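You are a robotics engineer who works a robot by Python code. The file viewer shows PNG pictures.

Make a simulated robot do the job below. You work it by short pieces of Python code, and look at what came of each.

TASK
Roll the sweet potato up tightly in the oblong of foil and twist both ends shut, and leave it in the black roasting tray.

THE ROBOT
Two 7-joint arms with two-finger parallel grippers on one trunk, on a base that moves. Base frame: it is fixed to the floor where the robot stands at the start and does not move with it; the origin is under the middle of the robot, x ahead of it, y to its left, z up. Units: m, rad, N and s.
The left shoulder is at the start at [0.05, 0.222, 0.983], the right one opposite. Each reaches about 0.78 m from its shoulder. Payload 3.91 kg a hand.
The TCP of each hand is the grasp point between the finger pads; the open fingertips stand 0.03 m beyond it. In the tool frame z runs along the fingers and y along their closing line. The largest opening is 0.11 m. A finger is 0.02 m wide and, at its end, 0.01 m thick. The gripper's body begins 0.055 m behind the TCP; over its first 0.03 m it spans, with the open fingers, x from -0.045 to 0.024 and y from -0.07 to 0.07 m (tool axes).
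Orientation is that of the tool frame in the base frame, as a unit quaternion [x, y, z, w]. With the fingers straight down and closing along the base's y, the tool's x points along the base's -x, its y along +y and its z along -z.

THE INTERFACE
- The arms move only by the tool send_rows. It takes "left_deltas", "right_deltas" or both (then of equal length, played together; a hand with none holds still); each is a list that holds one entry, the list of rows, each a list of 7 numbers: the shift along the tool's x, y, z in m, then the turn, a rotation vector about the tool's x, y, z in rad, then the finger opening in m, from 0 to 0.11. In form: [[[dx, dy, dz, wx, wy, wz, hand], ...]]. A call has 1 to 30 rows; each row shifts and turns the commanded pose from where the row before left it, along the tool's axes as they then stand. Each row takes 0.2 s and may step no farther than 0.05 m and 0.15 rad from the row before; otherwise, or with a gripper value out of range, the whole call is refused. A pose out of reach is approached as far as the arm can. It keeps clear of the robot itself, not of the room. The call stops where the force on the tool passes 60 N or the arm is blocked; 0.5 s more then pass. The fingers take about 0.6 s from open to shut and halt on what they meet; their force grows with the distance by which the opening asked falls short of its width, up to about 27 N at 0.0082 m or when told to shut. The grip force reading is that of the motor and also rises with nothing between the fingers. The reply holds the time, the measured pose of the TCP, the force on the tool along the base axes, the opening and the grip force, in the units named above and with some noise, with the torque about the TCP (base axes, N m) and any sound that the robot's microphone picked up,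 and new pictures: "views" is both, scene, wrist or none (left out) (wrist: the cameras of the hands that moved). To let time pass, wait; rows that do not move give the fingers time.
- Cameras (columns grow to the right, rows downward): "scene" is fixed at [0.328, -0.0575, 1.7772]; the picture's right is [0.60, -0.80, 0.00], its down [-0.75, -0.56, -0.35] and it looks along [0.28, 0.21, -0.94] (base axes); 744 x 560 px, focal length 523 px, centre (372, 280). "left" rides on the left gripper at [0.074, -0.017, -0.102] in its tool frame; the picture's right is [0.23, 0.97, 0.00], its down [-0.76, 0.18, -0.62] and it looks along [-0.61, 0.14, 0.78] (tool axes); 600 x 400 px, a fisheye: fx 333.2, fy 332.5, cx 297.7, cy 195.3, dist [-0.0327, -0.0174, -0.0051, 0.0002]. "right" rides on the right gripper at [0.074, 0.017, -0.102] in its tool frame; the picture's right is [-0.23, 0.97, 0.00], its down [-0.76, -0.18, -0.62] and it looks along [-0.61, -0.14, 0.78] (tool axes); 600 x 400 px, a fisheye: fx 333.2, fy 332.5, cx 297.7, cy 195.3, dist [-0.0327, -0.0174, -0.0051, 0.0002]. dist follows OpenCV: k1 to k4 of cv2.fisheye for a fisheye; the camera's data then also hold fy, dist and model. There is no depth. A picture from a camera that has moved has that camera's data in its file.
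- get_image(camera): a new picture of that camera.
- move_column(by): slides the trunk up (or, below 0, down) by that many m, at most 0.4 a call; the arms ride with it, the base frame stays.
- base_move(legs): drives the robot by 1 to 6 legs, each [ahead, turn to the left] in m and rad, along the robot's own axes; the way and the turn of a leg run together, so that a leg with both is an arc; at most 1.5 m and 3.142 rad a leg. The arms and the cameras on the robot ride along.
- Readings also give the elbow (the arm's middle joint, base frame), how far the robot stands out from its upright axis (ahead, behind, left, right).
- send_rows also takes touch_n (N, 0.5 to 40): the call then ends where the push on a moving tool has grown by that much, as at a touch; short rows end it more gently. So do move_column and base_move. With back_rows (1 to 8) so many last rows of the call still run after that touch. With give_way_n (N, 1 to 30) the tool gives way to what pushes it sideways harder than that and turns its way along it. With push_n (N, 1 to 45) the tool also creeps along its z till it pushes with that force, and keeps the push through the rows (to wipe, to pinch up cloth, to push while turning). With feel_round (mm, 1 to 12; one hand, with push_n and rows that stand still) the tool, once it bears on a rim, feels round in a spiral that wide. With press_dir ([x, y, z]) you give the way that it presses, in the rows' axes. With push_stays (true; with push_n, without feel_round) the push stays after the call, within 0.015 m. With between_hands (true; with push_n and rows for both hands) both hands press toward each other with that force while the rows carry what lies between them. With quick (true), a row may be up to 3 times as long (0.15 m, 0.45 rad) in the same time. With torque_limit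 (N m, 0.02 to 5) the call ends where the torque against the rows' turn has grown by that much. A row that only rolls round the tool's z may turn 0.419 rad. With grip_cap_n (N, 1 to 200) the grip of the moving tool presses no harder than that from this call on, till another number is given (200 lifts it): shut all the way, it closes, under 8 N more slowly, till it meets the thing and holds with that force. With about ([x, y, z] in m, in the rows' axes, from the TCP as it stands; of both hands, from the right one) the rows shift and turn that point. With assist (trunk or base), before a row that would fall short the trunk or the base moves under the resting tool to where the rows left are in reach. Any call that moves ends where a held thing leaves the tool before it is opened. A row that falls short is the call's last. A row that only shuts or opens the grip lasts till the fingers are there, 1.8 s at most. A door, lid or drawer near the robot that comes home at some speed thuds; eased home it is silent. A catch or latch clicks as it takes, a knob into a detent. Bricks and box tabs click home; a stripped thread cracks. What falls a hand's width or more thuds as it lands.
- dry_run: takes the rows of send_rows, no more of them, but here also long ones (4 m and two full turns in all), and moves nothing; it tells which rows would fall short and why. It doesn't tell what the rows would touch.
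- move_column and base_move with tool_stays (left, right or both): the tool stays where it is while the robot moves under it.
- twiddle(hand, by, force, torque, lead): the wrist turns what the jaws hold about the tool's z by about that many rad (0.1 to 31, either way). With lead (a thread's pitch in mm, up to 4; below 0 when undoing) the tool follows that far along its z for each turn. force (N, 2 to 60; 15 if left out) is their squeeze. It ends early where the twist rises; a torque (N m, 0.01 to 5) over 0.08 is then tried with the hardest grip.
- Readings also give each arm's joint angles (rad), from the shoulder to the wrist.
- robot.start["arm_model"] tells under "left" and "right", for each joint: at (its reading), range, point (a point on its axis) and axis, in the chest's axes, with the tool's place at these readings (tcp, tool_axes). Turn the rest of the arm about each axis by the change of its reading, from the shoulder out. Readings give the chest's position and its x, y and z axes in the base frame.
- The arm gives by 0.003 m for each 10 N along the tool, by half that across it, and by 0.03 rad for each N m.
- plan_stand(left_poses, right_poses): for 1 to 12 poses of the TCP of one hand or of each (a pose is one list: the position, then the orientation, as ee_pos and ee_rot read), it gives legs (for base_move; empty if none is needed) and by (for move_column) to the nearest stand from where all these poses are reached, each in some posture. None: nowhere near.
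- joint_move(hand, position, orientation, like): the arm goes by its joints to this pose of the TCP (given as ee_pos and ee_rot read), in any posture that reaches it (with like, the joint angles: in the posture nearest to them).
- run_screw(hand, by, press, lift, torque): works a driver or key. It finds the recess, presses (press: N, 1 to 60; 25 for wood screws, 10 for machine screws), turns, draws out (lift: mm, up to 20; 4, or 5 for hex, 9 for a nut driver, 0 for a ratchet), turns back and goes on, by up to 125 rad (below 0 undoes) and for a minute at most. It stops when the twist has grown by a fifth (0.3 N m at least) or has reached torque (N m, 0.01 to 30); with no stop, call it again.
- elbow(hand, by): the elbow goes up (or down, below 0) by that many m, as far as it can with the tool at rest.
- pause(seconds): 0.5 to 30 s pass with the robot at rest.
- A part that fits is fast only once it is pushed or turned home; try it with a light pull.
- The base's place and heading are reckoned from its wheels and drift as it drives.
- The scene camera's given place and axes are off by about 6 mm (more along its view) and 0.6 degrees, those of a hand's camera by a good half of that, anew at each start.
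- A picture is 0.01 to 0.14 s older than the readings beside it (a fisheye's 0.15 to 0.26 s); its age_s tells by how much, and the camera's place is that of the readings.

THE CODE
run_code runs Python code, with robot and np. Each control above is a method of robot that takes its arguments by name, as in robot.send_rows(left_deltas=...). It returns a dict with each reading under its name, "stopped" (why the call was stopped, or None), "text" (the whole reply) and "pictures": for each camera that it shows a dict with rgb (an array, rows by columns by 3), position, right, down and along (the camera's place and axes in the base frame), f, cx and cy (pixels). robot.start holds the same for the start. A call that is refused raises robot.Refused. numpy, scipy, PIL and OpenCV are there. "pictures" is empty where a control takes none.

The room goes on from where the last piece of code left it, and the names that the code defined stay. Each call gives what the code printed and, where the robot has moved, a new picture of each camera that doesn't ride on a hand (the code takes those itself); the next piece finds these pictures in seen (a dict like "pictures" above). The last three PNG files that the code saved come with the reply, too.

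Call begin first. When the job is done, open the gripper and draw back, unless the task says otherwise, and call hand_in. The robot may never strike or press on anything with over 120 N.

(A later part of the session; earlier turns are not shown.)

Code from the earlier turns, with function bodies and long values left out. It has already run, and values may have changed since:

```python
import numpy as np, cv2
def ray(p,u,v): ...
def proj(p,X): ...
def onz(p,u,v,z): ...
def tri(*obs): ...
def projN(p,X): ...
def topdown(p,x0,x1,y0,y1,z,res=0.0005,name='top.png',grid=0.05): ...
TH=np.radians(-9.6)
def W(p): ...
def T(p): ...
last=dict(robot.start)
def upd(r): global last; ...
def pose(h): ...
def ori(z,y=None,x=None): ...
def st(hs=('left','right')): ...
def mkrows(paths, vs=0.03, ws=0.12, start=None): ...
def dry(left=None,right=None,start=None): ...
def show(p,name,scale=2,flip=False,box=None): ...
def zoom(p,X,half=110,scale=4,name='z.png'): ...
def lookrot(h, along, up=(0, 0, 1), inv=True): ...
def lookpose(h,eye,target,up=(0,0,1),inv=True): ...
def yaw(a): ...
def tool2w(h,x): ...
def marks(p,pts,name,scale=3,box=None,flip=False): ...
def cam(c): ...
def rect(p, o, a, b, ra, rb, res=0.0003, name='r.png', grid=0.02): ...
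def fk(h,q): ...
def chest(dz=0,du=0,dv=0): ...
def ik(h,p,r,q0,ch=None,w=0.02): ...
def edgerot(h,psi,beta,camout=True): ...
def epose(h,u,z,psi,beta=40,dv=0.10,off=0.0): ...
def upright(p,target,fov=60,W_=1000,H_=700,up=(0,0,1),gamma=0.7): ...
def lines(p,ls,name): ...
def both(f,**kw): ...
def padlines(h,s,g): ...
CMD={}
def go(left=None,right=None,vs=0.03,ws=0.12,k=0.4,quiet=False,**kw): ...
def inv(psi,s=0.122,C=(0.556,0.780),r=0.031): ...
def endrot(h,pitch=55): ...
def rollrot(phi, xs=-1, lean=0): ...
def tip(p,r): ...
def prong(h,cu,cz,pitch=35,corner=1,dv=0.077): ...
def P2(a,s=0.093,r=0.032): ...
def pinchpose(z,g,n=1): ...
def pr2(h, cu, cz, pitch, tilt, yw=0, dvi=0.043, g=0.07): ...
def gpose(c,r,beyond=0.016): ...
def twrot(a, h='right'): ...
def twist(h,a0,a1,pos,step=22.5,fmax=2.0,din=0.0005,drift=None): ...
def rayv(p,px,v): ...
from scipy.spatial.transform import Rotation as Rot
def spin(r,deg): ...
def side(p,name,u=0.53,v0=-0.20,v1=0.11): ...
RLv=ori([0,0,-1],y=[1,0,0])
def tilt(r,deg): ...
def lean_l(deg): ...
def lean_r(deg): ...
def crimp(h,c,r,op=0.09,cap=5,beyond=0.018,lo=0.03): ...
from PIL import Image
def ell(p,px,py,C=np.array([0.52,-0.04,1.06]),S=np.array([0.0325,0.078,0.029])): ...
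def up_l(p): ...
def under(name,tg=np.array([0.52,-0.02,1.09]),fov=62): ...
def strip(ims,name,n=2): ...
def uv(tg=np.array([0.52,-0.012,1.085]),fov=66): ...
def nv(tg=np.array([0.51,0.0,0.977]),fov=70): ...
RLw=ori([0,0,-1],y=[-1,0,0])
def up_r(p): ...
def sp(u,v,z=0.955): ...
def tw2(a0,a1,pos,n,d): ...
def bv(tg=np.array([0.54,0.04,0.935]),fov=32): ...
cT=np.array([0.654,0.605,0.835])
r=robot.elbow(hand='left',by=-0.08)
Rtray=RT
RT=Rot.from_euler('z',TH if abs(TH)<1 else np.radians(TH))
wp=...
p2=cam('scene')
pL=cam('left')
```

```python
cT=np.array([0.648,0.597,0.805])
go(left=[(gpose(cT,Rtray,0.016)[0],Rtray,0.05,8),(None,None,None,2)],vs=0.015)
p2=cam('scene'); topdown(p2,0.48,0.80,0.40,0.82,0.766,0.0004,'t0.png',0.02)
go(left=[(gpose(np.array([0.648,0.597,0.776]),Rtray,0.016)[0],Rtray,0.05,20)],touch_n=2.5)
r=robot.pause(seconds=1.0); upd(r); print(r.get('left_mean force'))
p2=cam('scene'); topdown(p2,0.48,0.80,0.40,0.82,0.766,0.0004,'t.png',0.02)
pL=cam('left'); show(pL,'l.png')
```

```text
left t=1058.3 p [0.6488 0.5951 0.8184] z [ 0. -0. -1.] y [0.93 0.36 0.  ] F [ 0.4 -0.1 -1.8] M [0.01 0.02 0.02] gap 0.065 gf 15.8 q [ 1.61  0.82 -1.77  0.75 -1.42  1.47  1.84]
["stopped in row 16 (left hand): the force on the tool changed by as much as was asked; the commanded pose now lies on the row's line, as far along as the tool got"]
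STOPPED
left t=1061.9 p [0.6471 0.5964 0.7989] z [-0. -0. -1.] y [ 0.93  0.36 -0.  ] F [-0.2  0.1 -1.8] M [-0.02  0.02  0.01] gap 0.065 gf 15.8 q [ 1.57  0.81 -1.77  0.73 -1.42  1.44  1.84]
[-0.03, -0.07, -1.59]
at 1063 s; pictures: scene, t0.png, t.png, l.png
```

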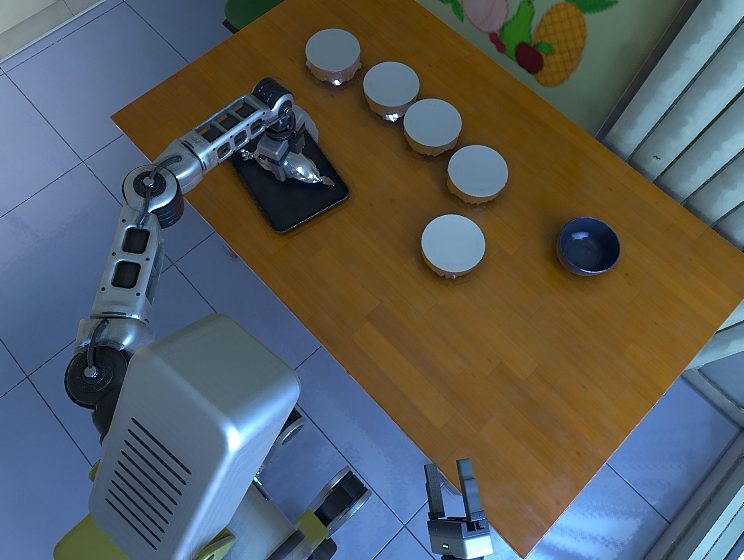

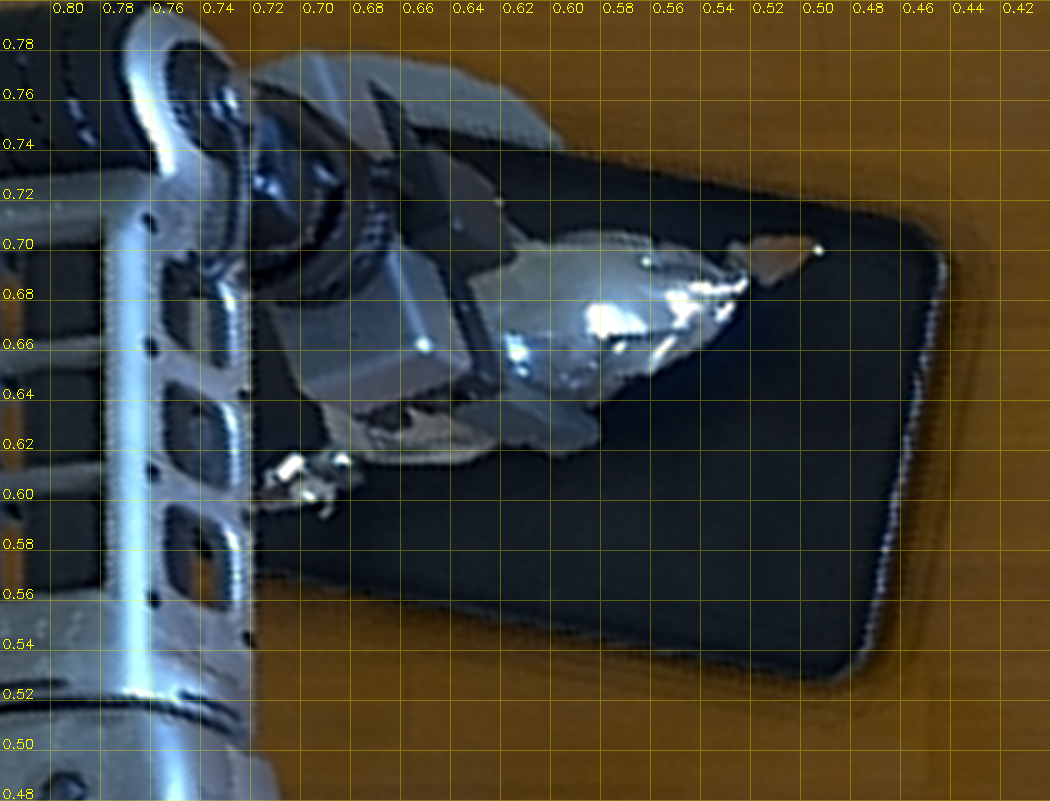

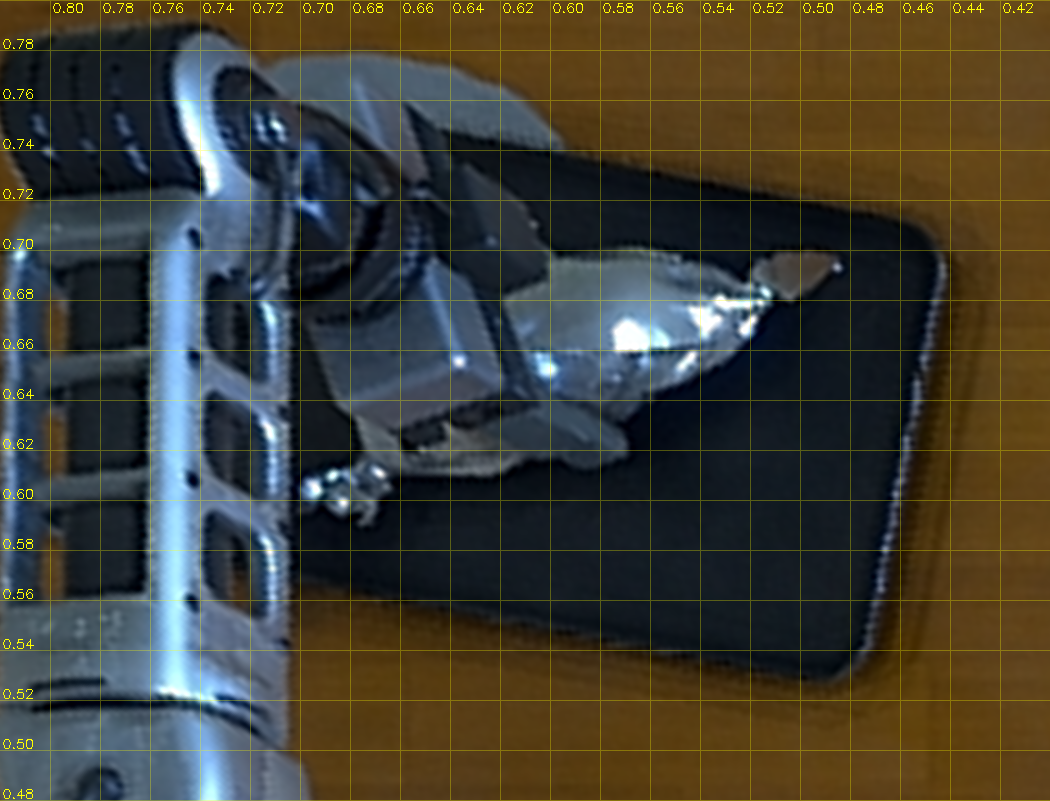

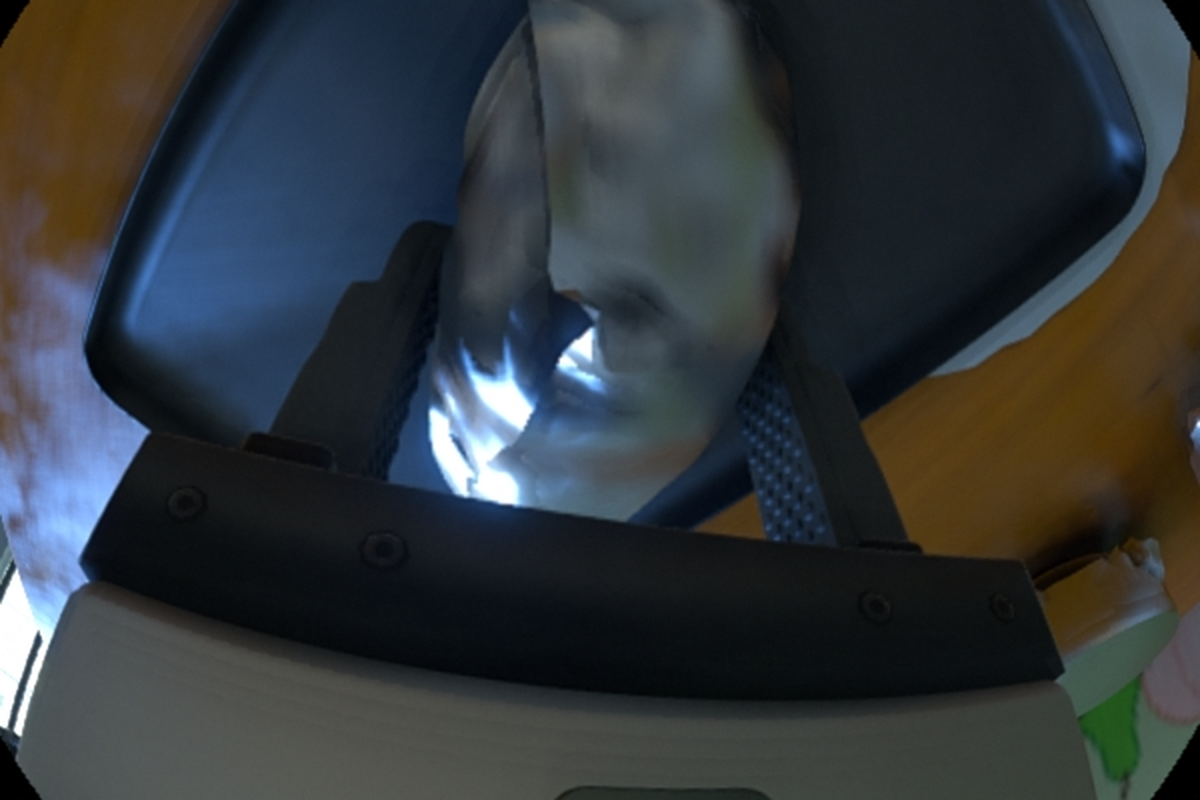

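```python
pl=pose('left')[0]
go(left=[(pl+np.array([0,0,0.005]),Rtray,0.05,3),(np.array([0.646,0.587,pl[2]+0.005]),Rtray,0.05,4)])
go(left=[(np.array([0.646,0.587,0.795]),Rtray,0.05,10)],touch_n=3.0)
for i in range(3):
    r=robot.pause(seconds=1.0); upd(r); f=r.get('left_mean force'); print(f)
    if f[2]>-0.8: break
    pl=pose('left')[0]
    go(left=[(pl-np.array([0,0,0.0025]),Rtray,0.05,5)],touch_n=3.0)
```

```text
left t=1064.6 p [0.6474 0.5875 0.8055] z [ 0.  0. -1.] y [0.93 0.37 0.  ] F [ 0.1  0.8 -2.7] M [ 0.   -0.01 -0.04] gap 0.0649 gf 16.4 q [ 1.59  0.82 -1.77  0.79 -1.43  1.44  1.89]
["stopped in row 8 (left hand): the force on the tool changed by as much as was asked; the commanded pose now lies on the row's line, as far along as the tool got"]
STOPPED
left t=1066.8 p [0.6467 0.5864 0.7981] z [ 0.  0. -1.] y [0.93 0.37 0.  ] F [ 0.4  0.3 -1.2] M [-0.01  0.02 -0.01] gap 0.065 gf 15.7 q [ 1.58  0.83 -1.77  0.8  -1.43  1.43  1.89]
[-0.02, -0.16, -0.53]
at 1068 s; pictures: scene
```

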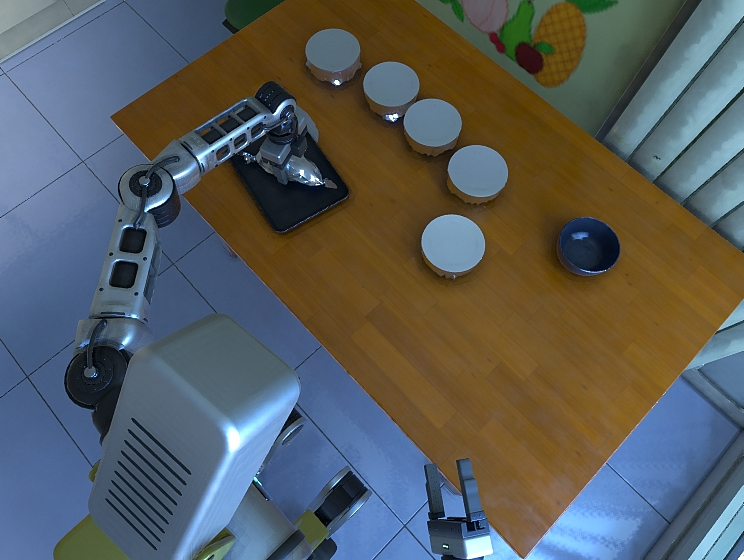

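```python
pl=pose('left')[0]
go(left=[(None,None,0.069,3),(None,None,0.078,4),(None,None,0.09,3),(None,None,0.09,2),(pl+np.array([0,0,0.07]),None,0.09,8),(np.array([0.61,0.62,0.92]),Rtray,0.11,5),(None,None,None,3)],vs=0.02)
pL=cam('left'); topdown(pL,0.48,0.80,0.40,0.82,0.775,0.0004,'l.png',0.02)
wp=[(np.array([0.55,0.45,0.95]),RLv,0.11),(None,spin(RLv,60),None),(None,spin(RLv,120),None),(np.array([0.58,0.40,0.92]),RLw,0.11),(None,None,None,3)]
go(left=wp)
pL=cam('left'); lines(upright(pL,np.array([0.645,0.59,0.775]),55),[],'l2.png')
p2=cam('scene'); topdown(p2,0.48,0.80,0.40,0.82,0.772,0.0004,'t.png',0.02)
```

```text
left t=1073.6 p [0.6095 0.6201 0.9215] z [ 0. -0. -1.] y [0.93 0.37 0.  ] F [ 0.6  0.3 -0.3] M [-0.01 -0.    0.  ] gap 0.1098 gf 0.1 q [ 1.83  0.96 -1.74  0.9  -1.48  1.7   1.86]
left t=1081.6 p [0.5792 0.3975 0.9199] z [-0.01  0.   -1.  ] y [-1.    0.    0.01] F [-0.4 -0.1 -1. ] M [-0.03 -0.01  0.  ] gap 0.1098 gf 0.0 q [ 1.75  0.88 -1.54  1.57 -1.45  1.74 -0.9 ]
at 1082 s; pictures: scene, l.png, l2.png, t.png
```

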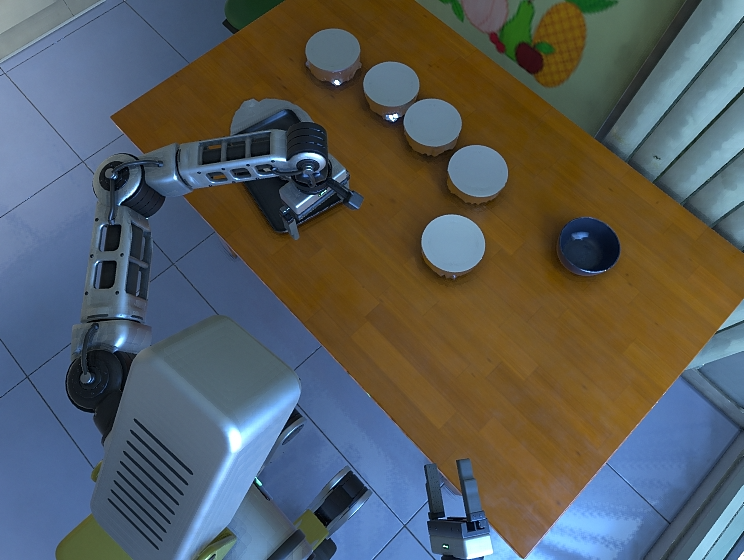

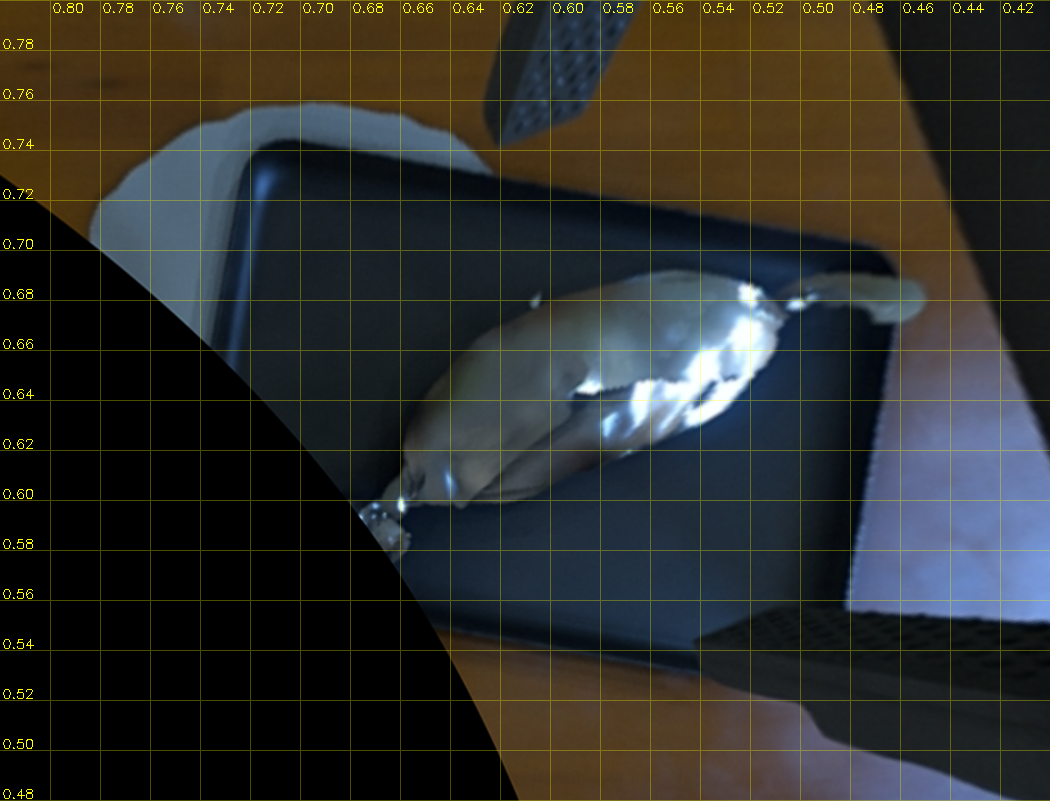

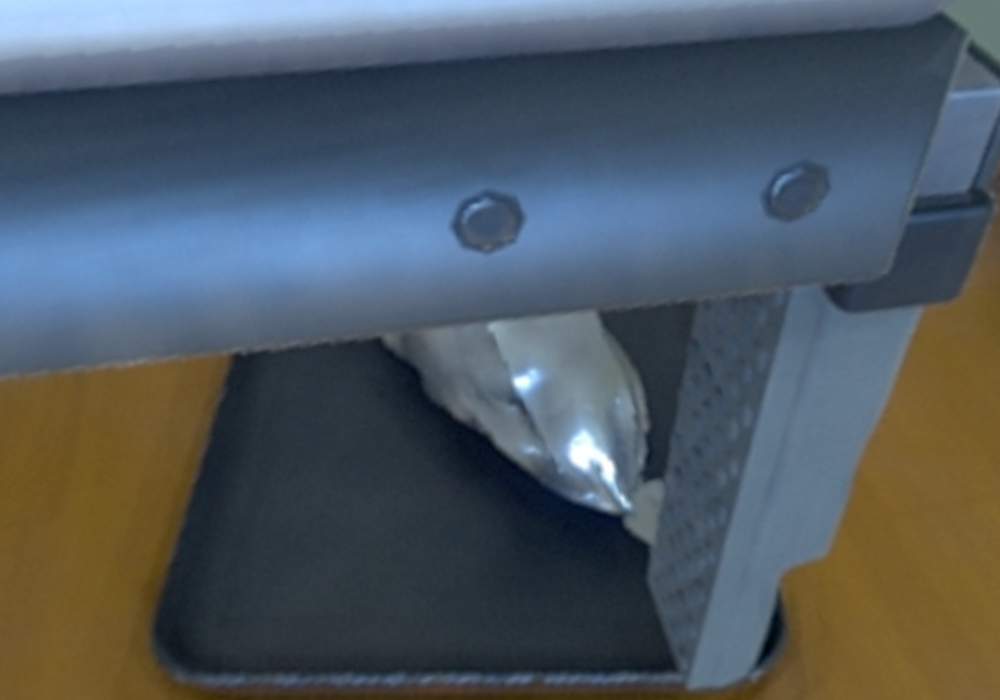

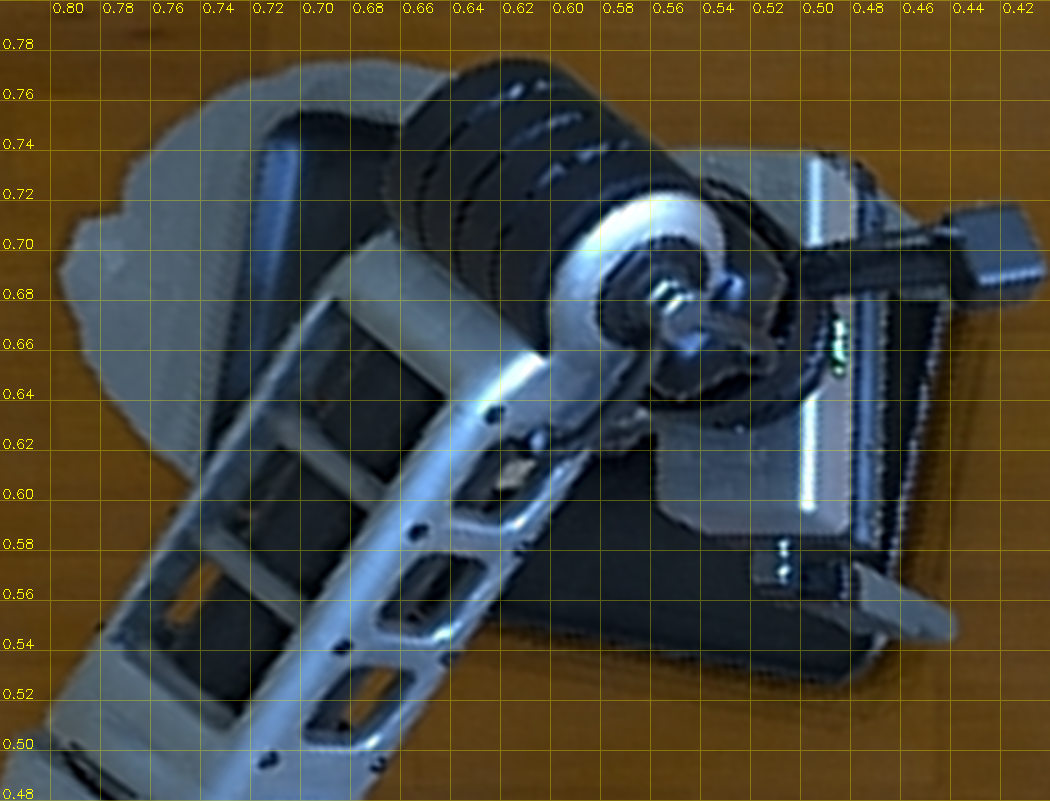

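```python
go(left=[(np.array([0.655,0.49,0.92]),RLw,0.11),(None,None,None,3)])
pL=cam('left'); lines(upright(pL,np.array([0.655,0.55,0.775]),70),[],'l1.png')
rV=tilt(spin(RLw,65),25)
wp=[(np.array([0.60,0.52,0.92]),spin(RLw,40),0.11),(np.array([0.575,0.56,0.87]),rV,0.11),(None,None,None,3)]
d=dry(left=wp)
if 'short' not in d['text']:
    go(left=wp)
    pL=cam('left'); lines(upright(pL,np.array([0.64,0.59,0.775]),85),[],'l2.png')
```

```text
left t=1083.1 p [0.655  0.4892 0.9217] z [-0.01  0.   -1.  ] y [-1.    0.    0.01] F [ 0.2 -0.4  0.2] M [-0.03 -0.02 -0.03] gap 0.1098 gf 0.0 q [ 1.74  0.74 -1.56  0.98 -1.54  1.75 -1.35]
every row is in reach
left t=1086.2 p [0.5742 0.561  0.8701] z [ 0.42  0.   -0.91] y [-0.38  0.91 -0.18] F [-1.4 -1.1 -0.3] M [ 0.04 -0.   -0.02] gap 0.1098 gf 0.1 q [ 1.57  1.4  -1.51  1.74 -1.7   1.21 -2.37]
at 1086 s; pictures: scene, l1.png, l2.png
```

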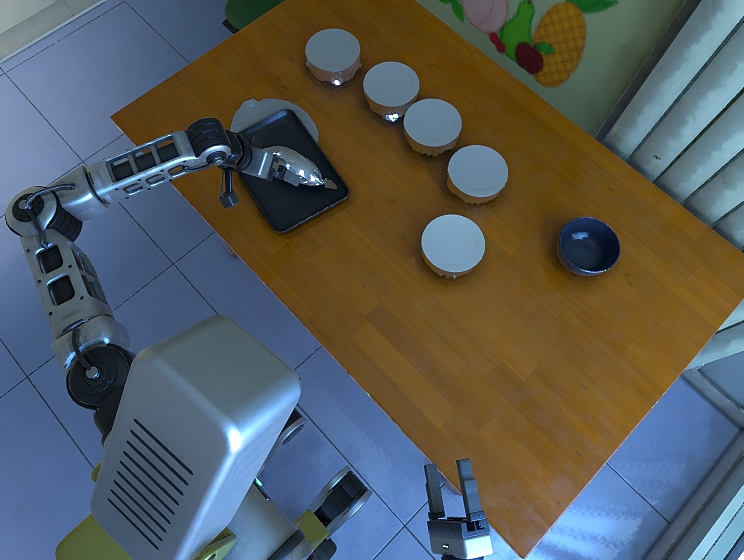

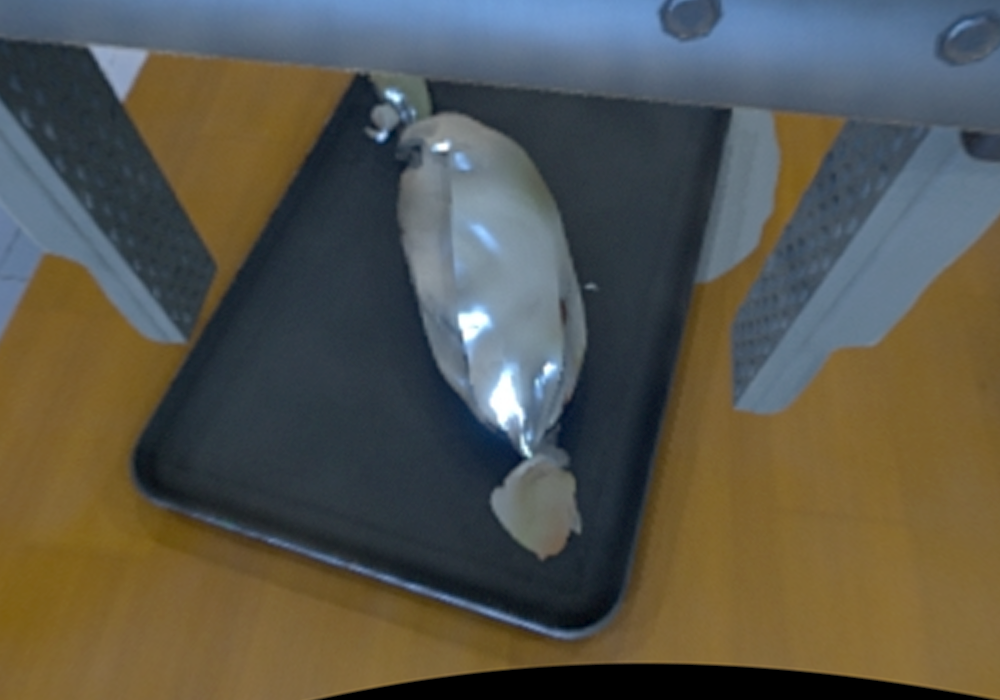

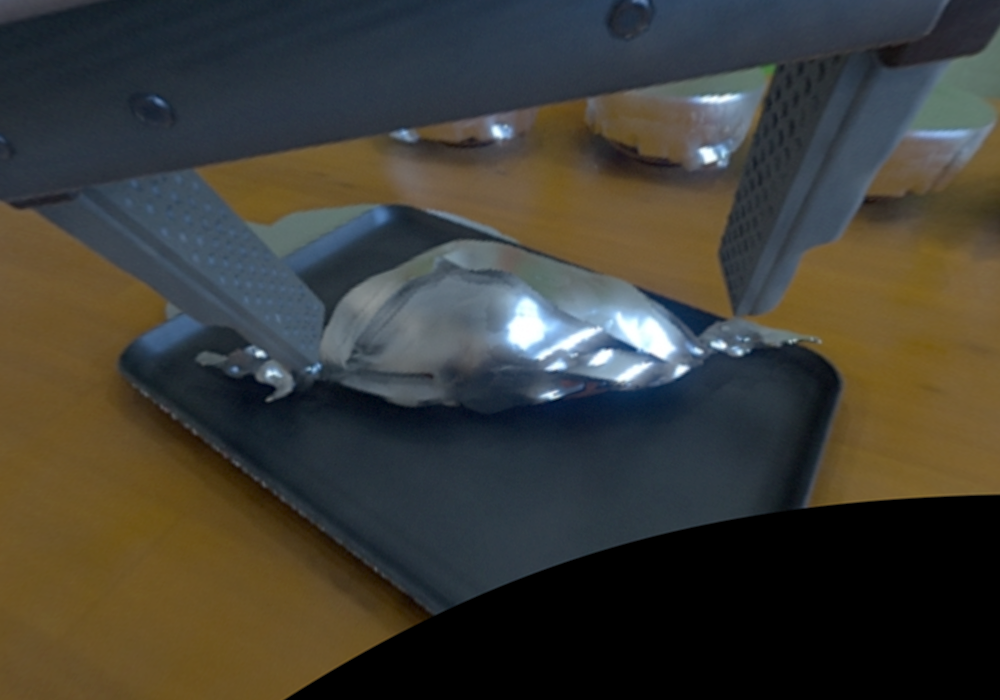

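```python
pl=pose('left')[0]
go(left=[(pl+np.array([-0.02,0,0.07]),None,0.11),(np.array([0.52,0.42,0.98]),RLw,0.11),(np.array([0.44,0.24,1.0]),RLw,0.11)])
go(right=[(np.array([0.40,-0.14,0.95]),None,0.10)])
p2=cam('scene'); topdown(p2,0.48,0.80,0.40,0.82,0.772,0.0004,'t0.png',0.02)
upd(robot.pause(seconds=20))
p3=cam('scene'); topdown(p3,0.48,0.80,0.40,0.82,0.772,0.0004,'t.png',0.02)
a0=robot.start['pictures']['scene']['rgb']
Image.fromarray(np.hstack([np.array(a0),np.array(p3['rgb'])]).astype(np.uint8)).save('cmp.png')
st()
```

```text
left t=1090.9 p [0.4397 0.2425 1.0018] z [ 0.  0. -1.] y [-1.  0. -0.] F [-0.  -0.4 -1.1] M [-0.02  0.02  0.  ] gap 0.1098 gf 0.0 q [ 2.    0.67 -1.46  2.   -1.1   1.76 -0.2 ]
right t=1091.9 p [ 0.401  -0.1414  0.951 ] z [0.57 0.82 0.  ] y [ 0.28 -0.2   0.94] F [0.6 0.3 1. ] M [-0.04  0.02  0.01] gap 0.1007 gf 0.2 q [-0.66  0.6   0.87  2.42 -0.88  1.01 -2.23]
left t=1111.9 p [0.4398 0.2426 1.0018] z [ 0. -0. -1.] y [-1.  0. -0.] F [-0.6  0.3 -0.2] M [-0.02  0.03  0.  ] gap 0.1098 gf 0.1 q [ 2.    0.67 -1.46  2.   -1.1   1.76 -0.2 ]
right t=1111.9 p [ 0.4013 -0.1412  0.9509] z [0.57 0.82 0.  ] y [ 0.28 -0.2   0.94] F [ 0.1  0.2 -0.6] M [0.02 0.   0.01] gap 0.1007 gf 0.1 q [-0.66  0.59  0.86  2.42 -0.88  1.01 -2.24]
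at 1112 s; pictures: scene, t0.png, t.png, cmp.png
```

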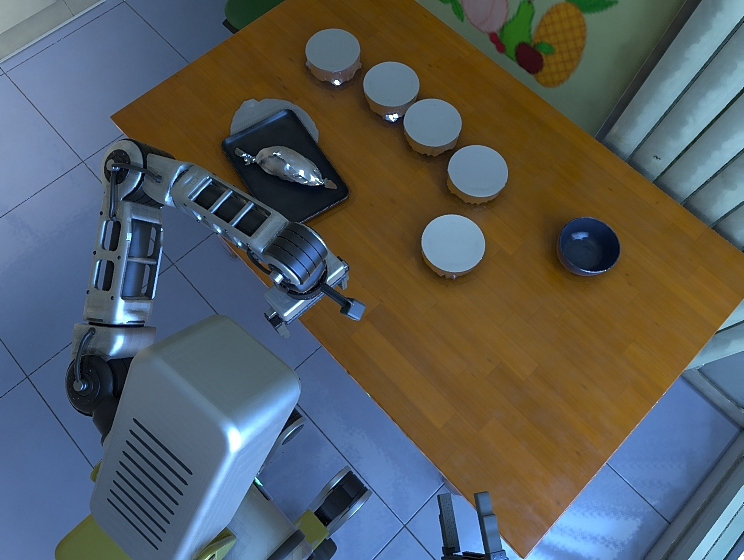

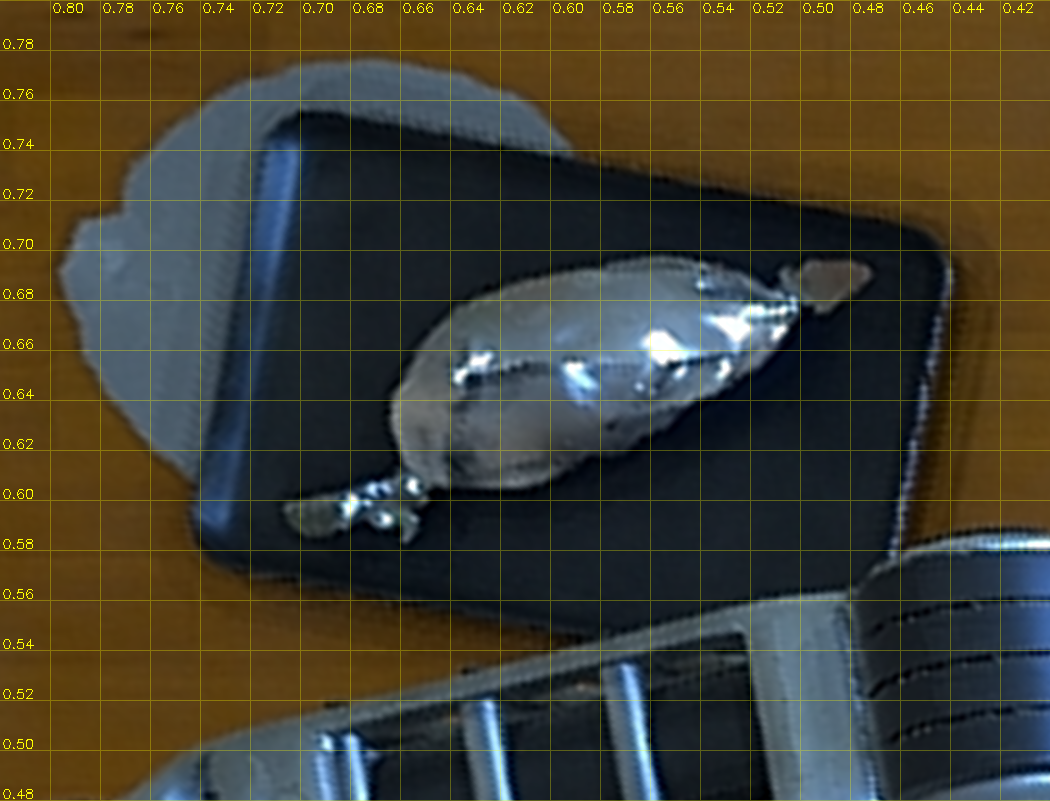

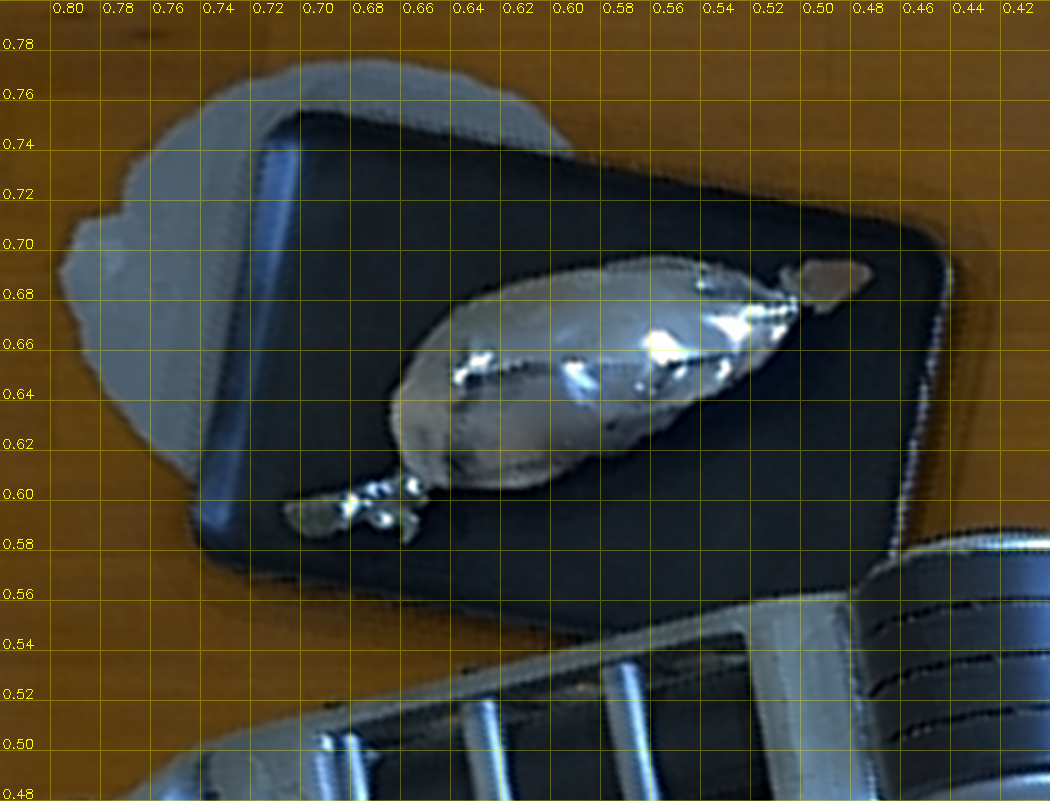

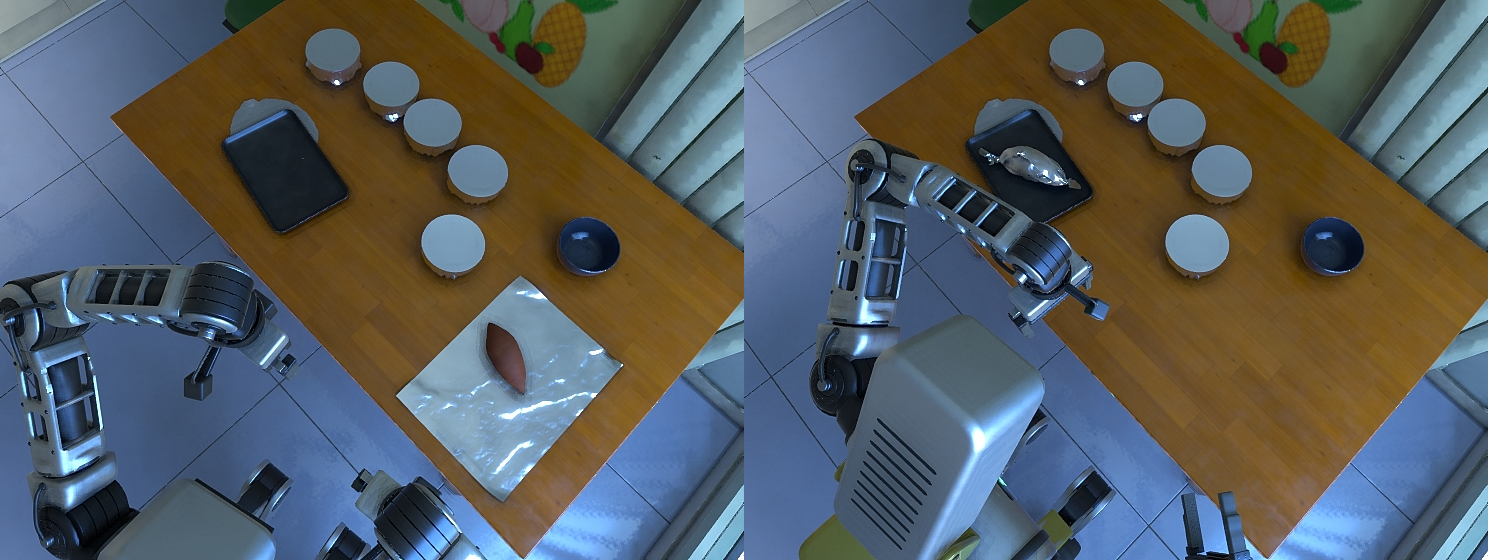

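Request:
hand_in()

```text
Handed in.
```

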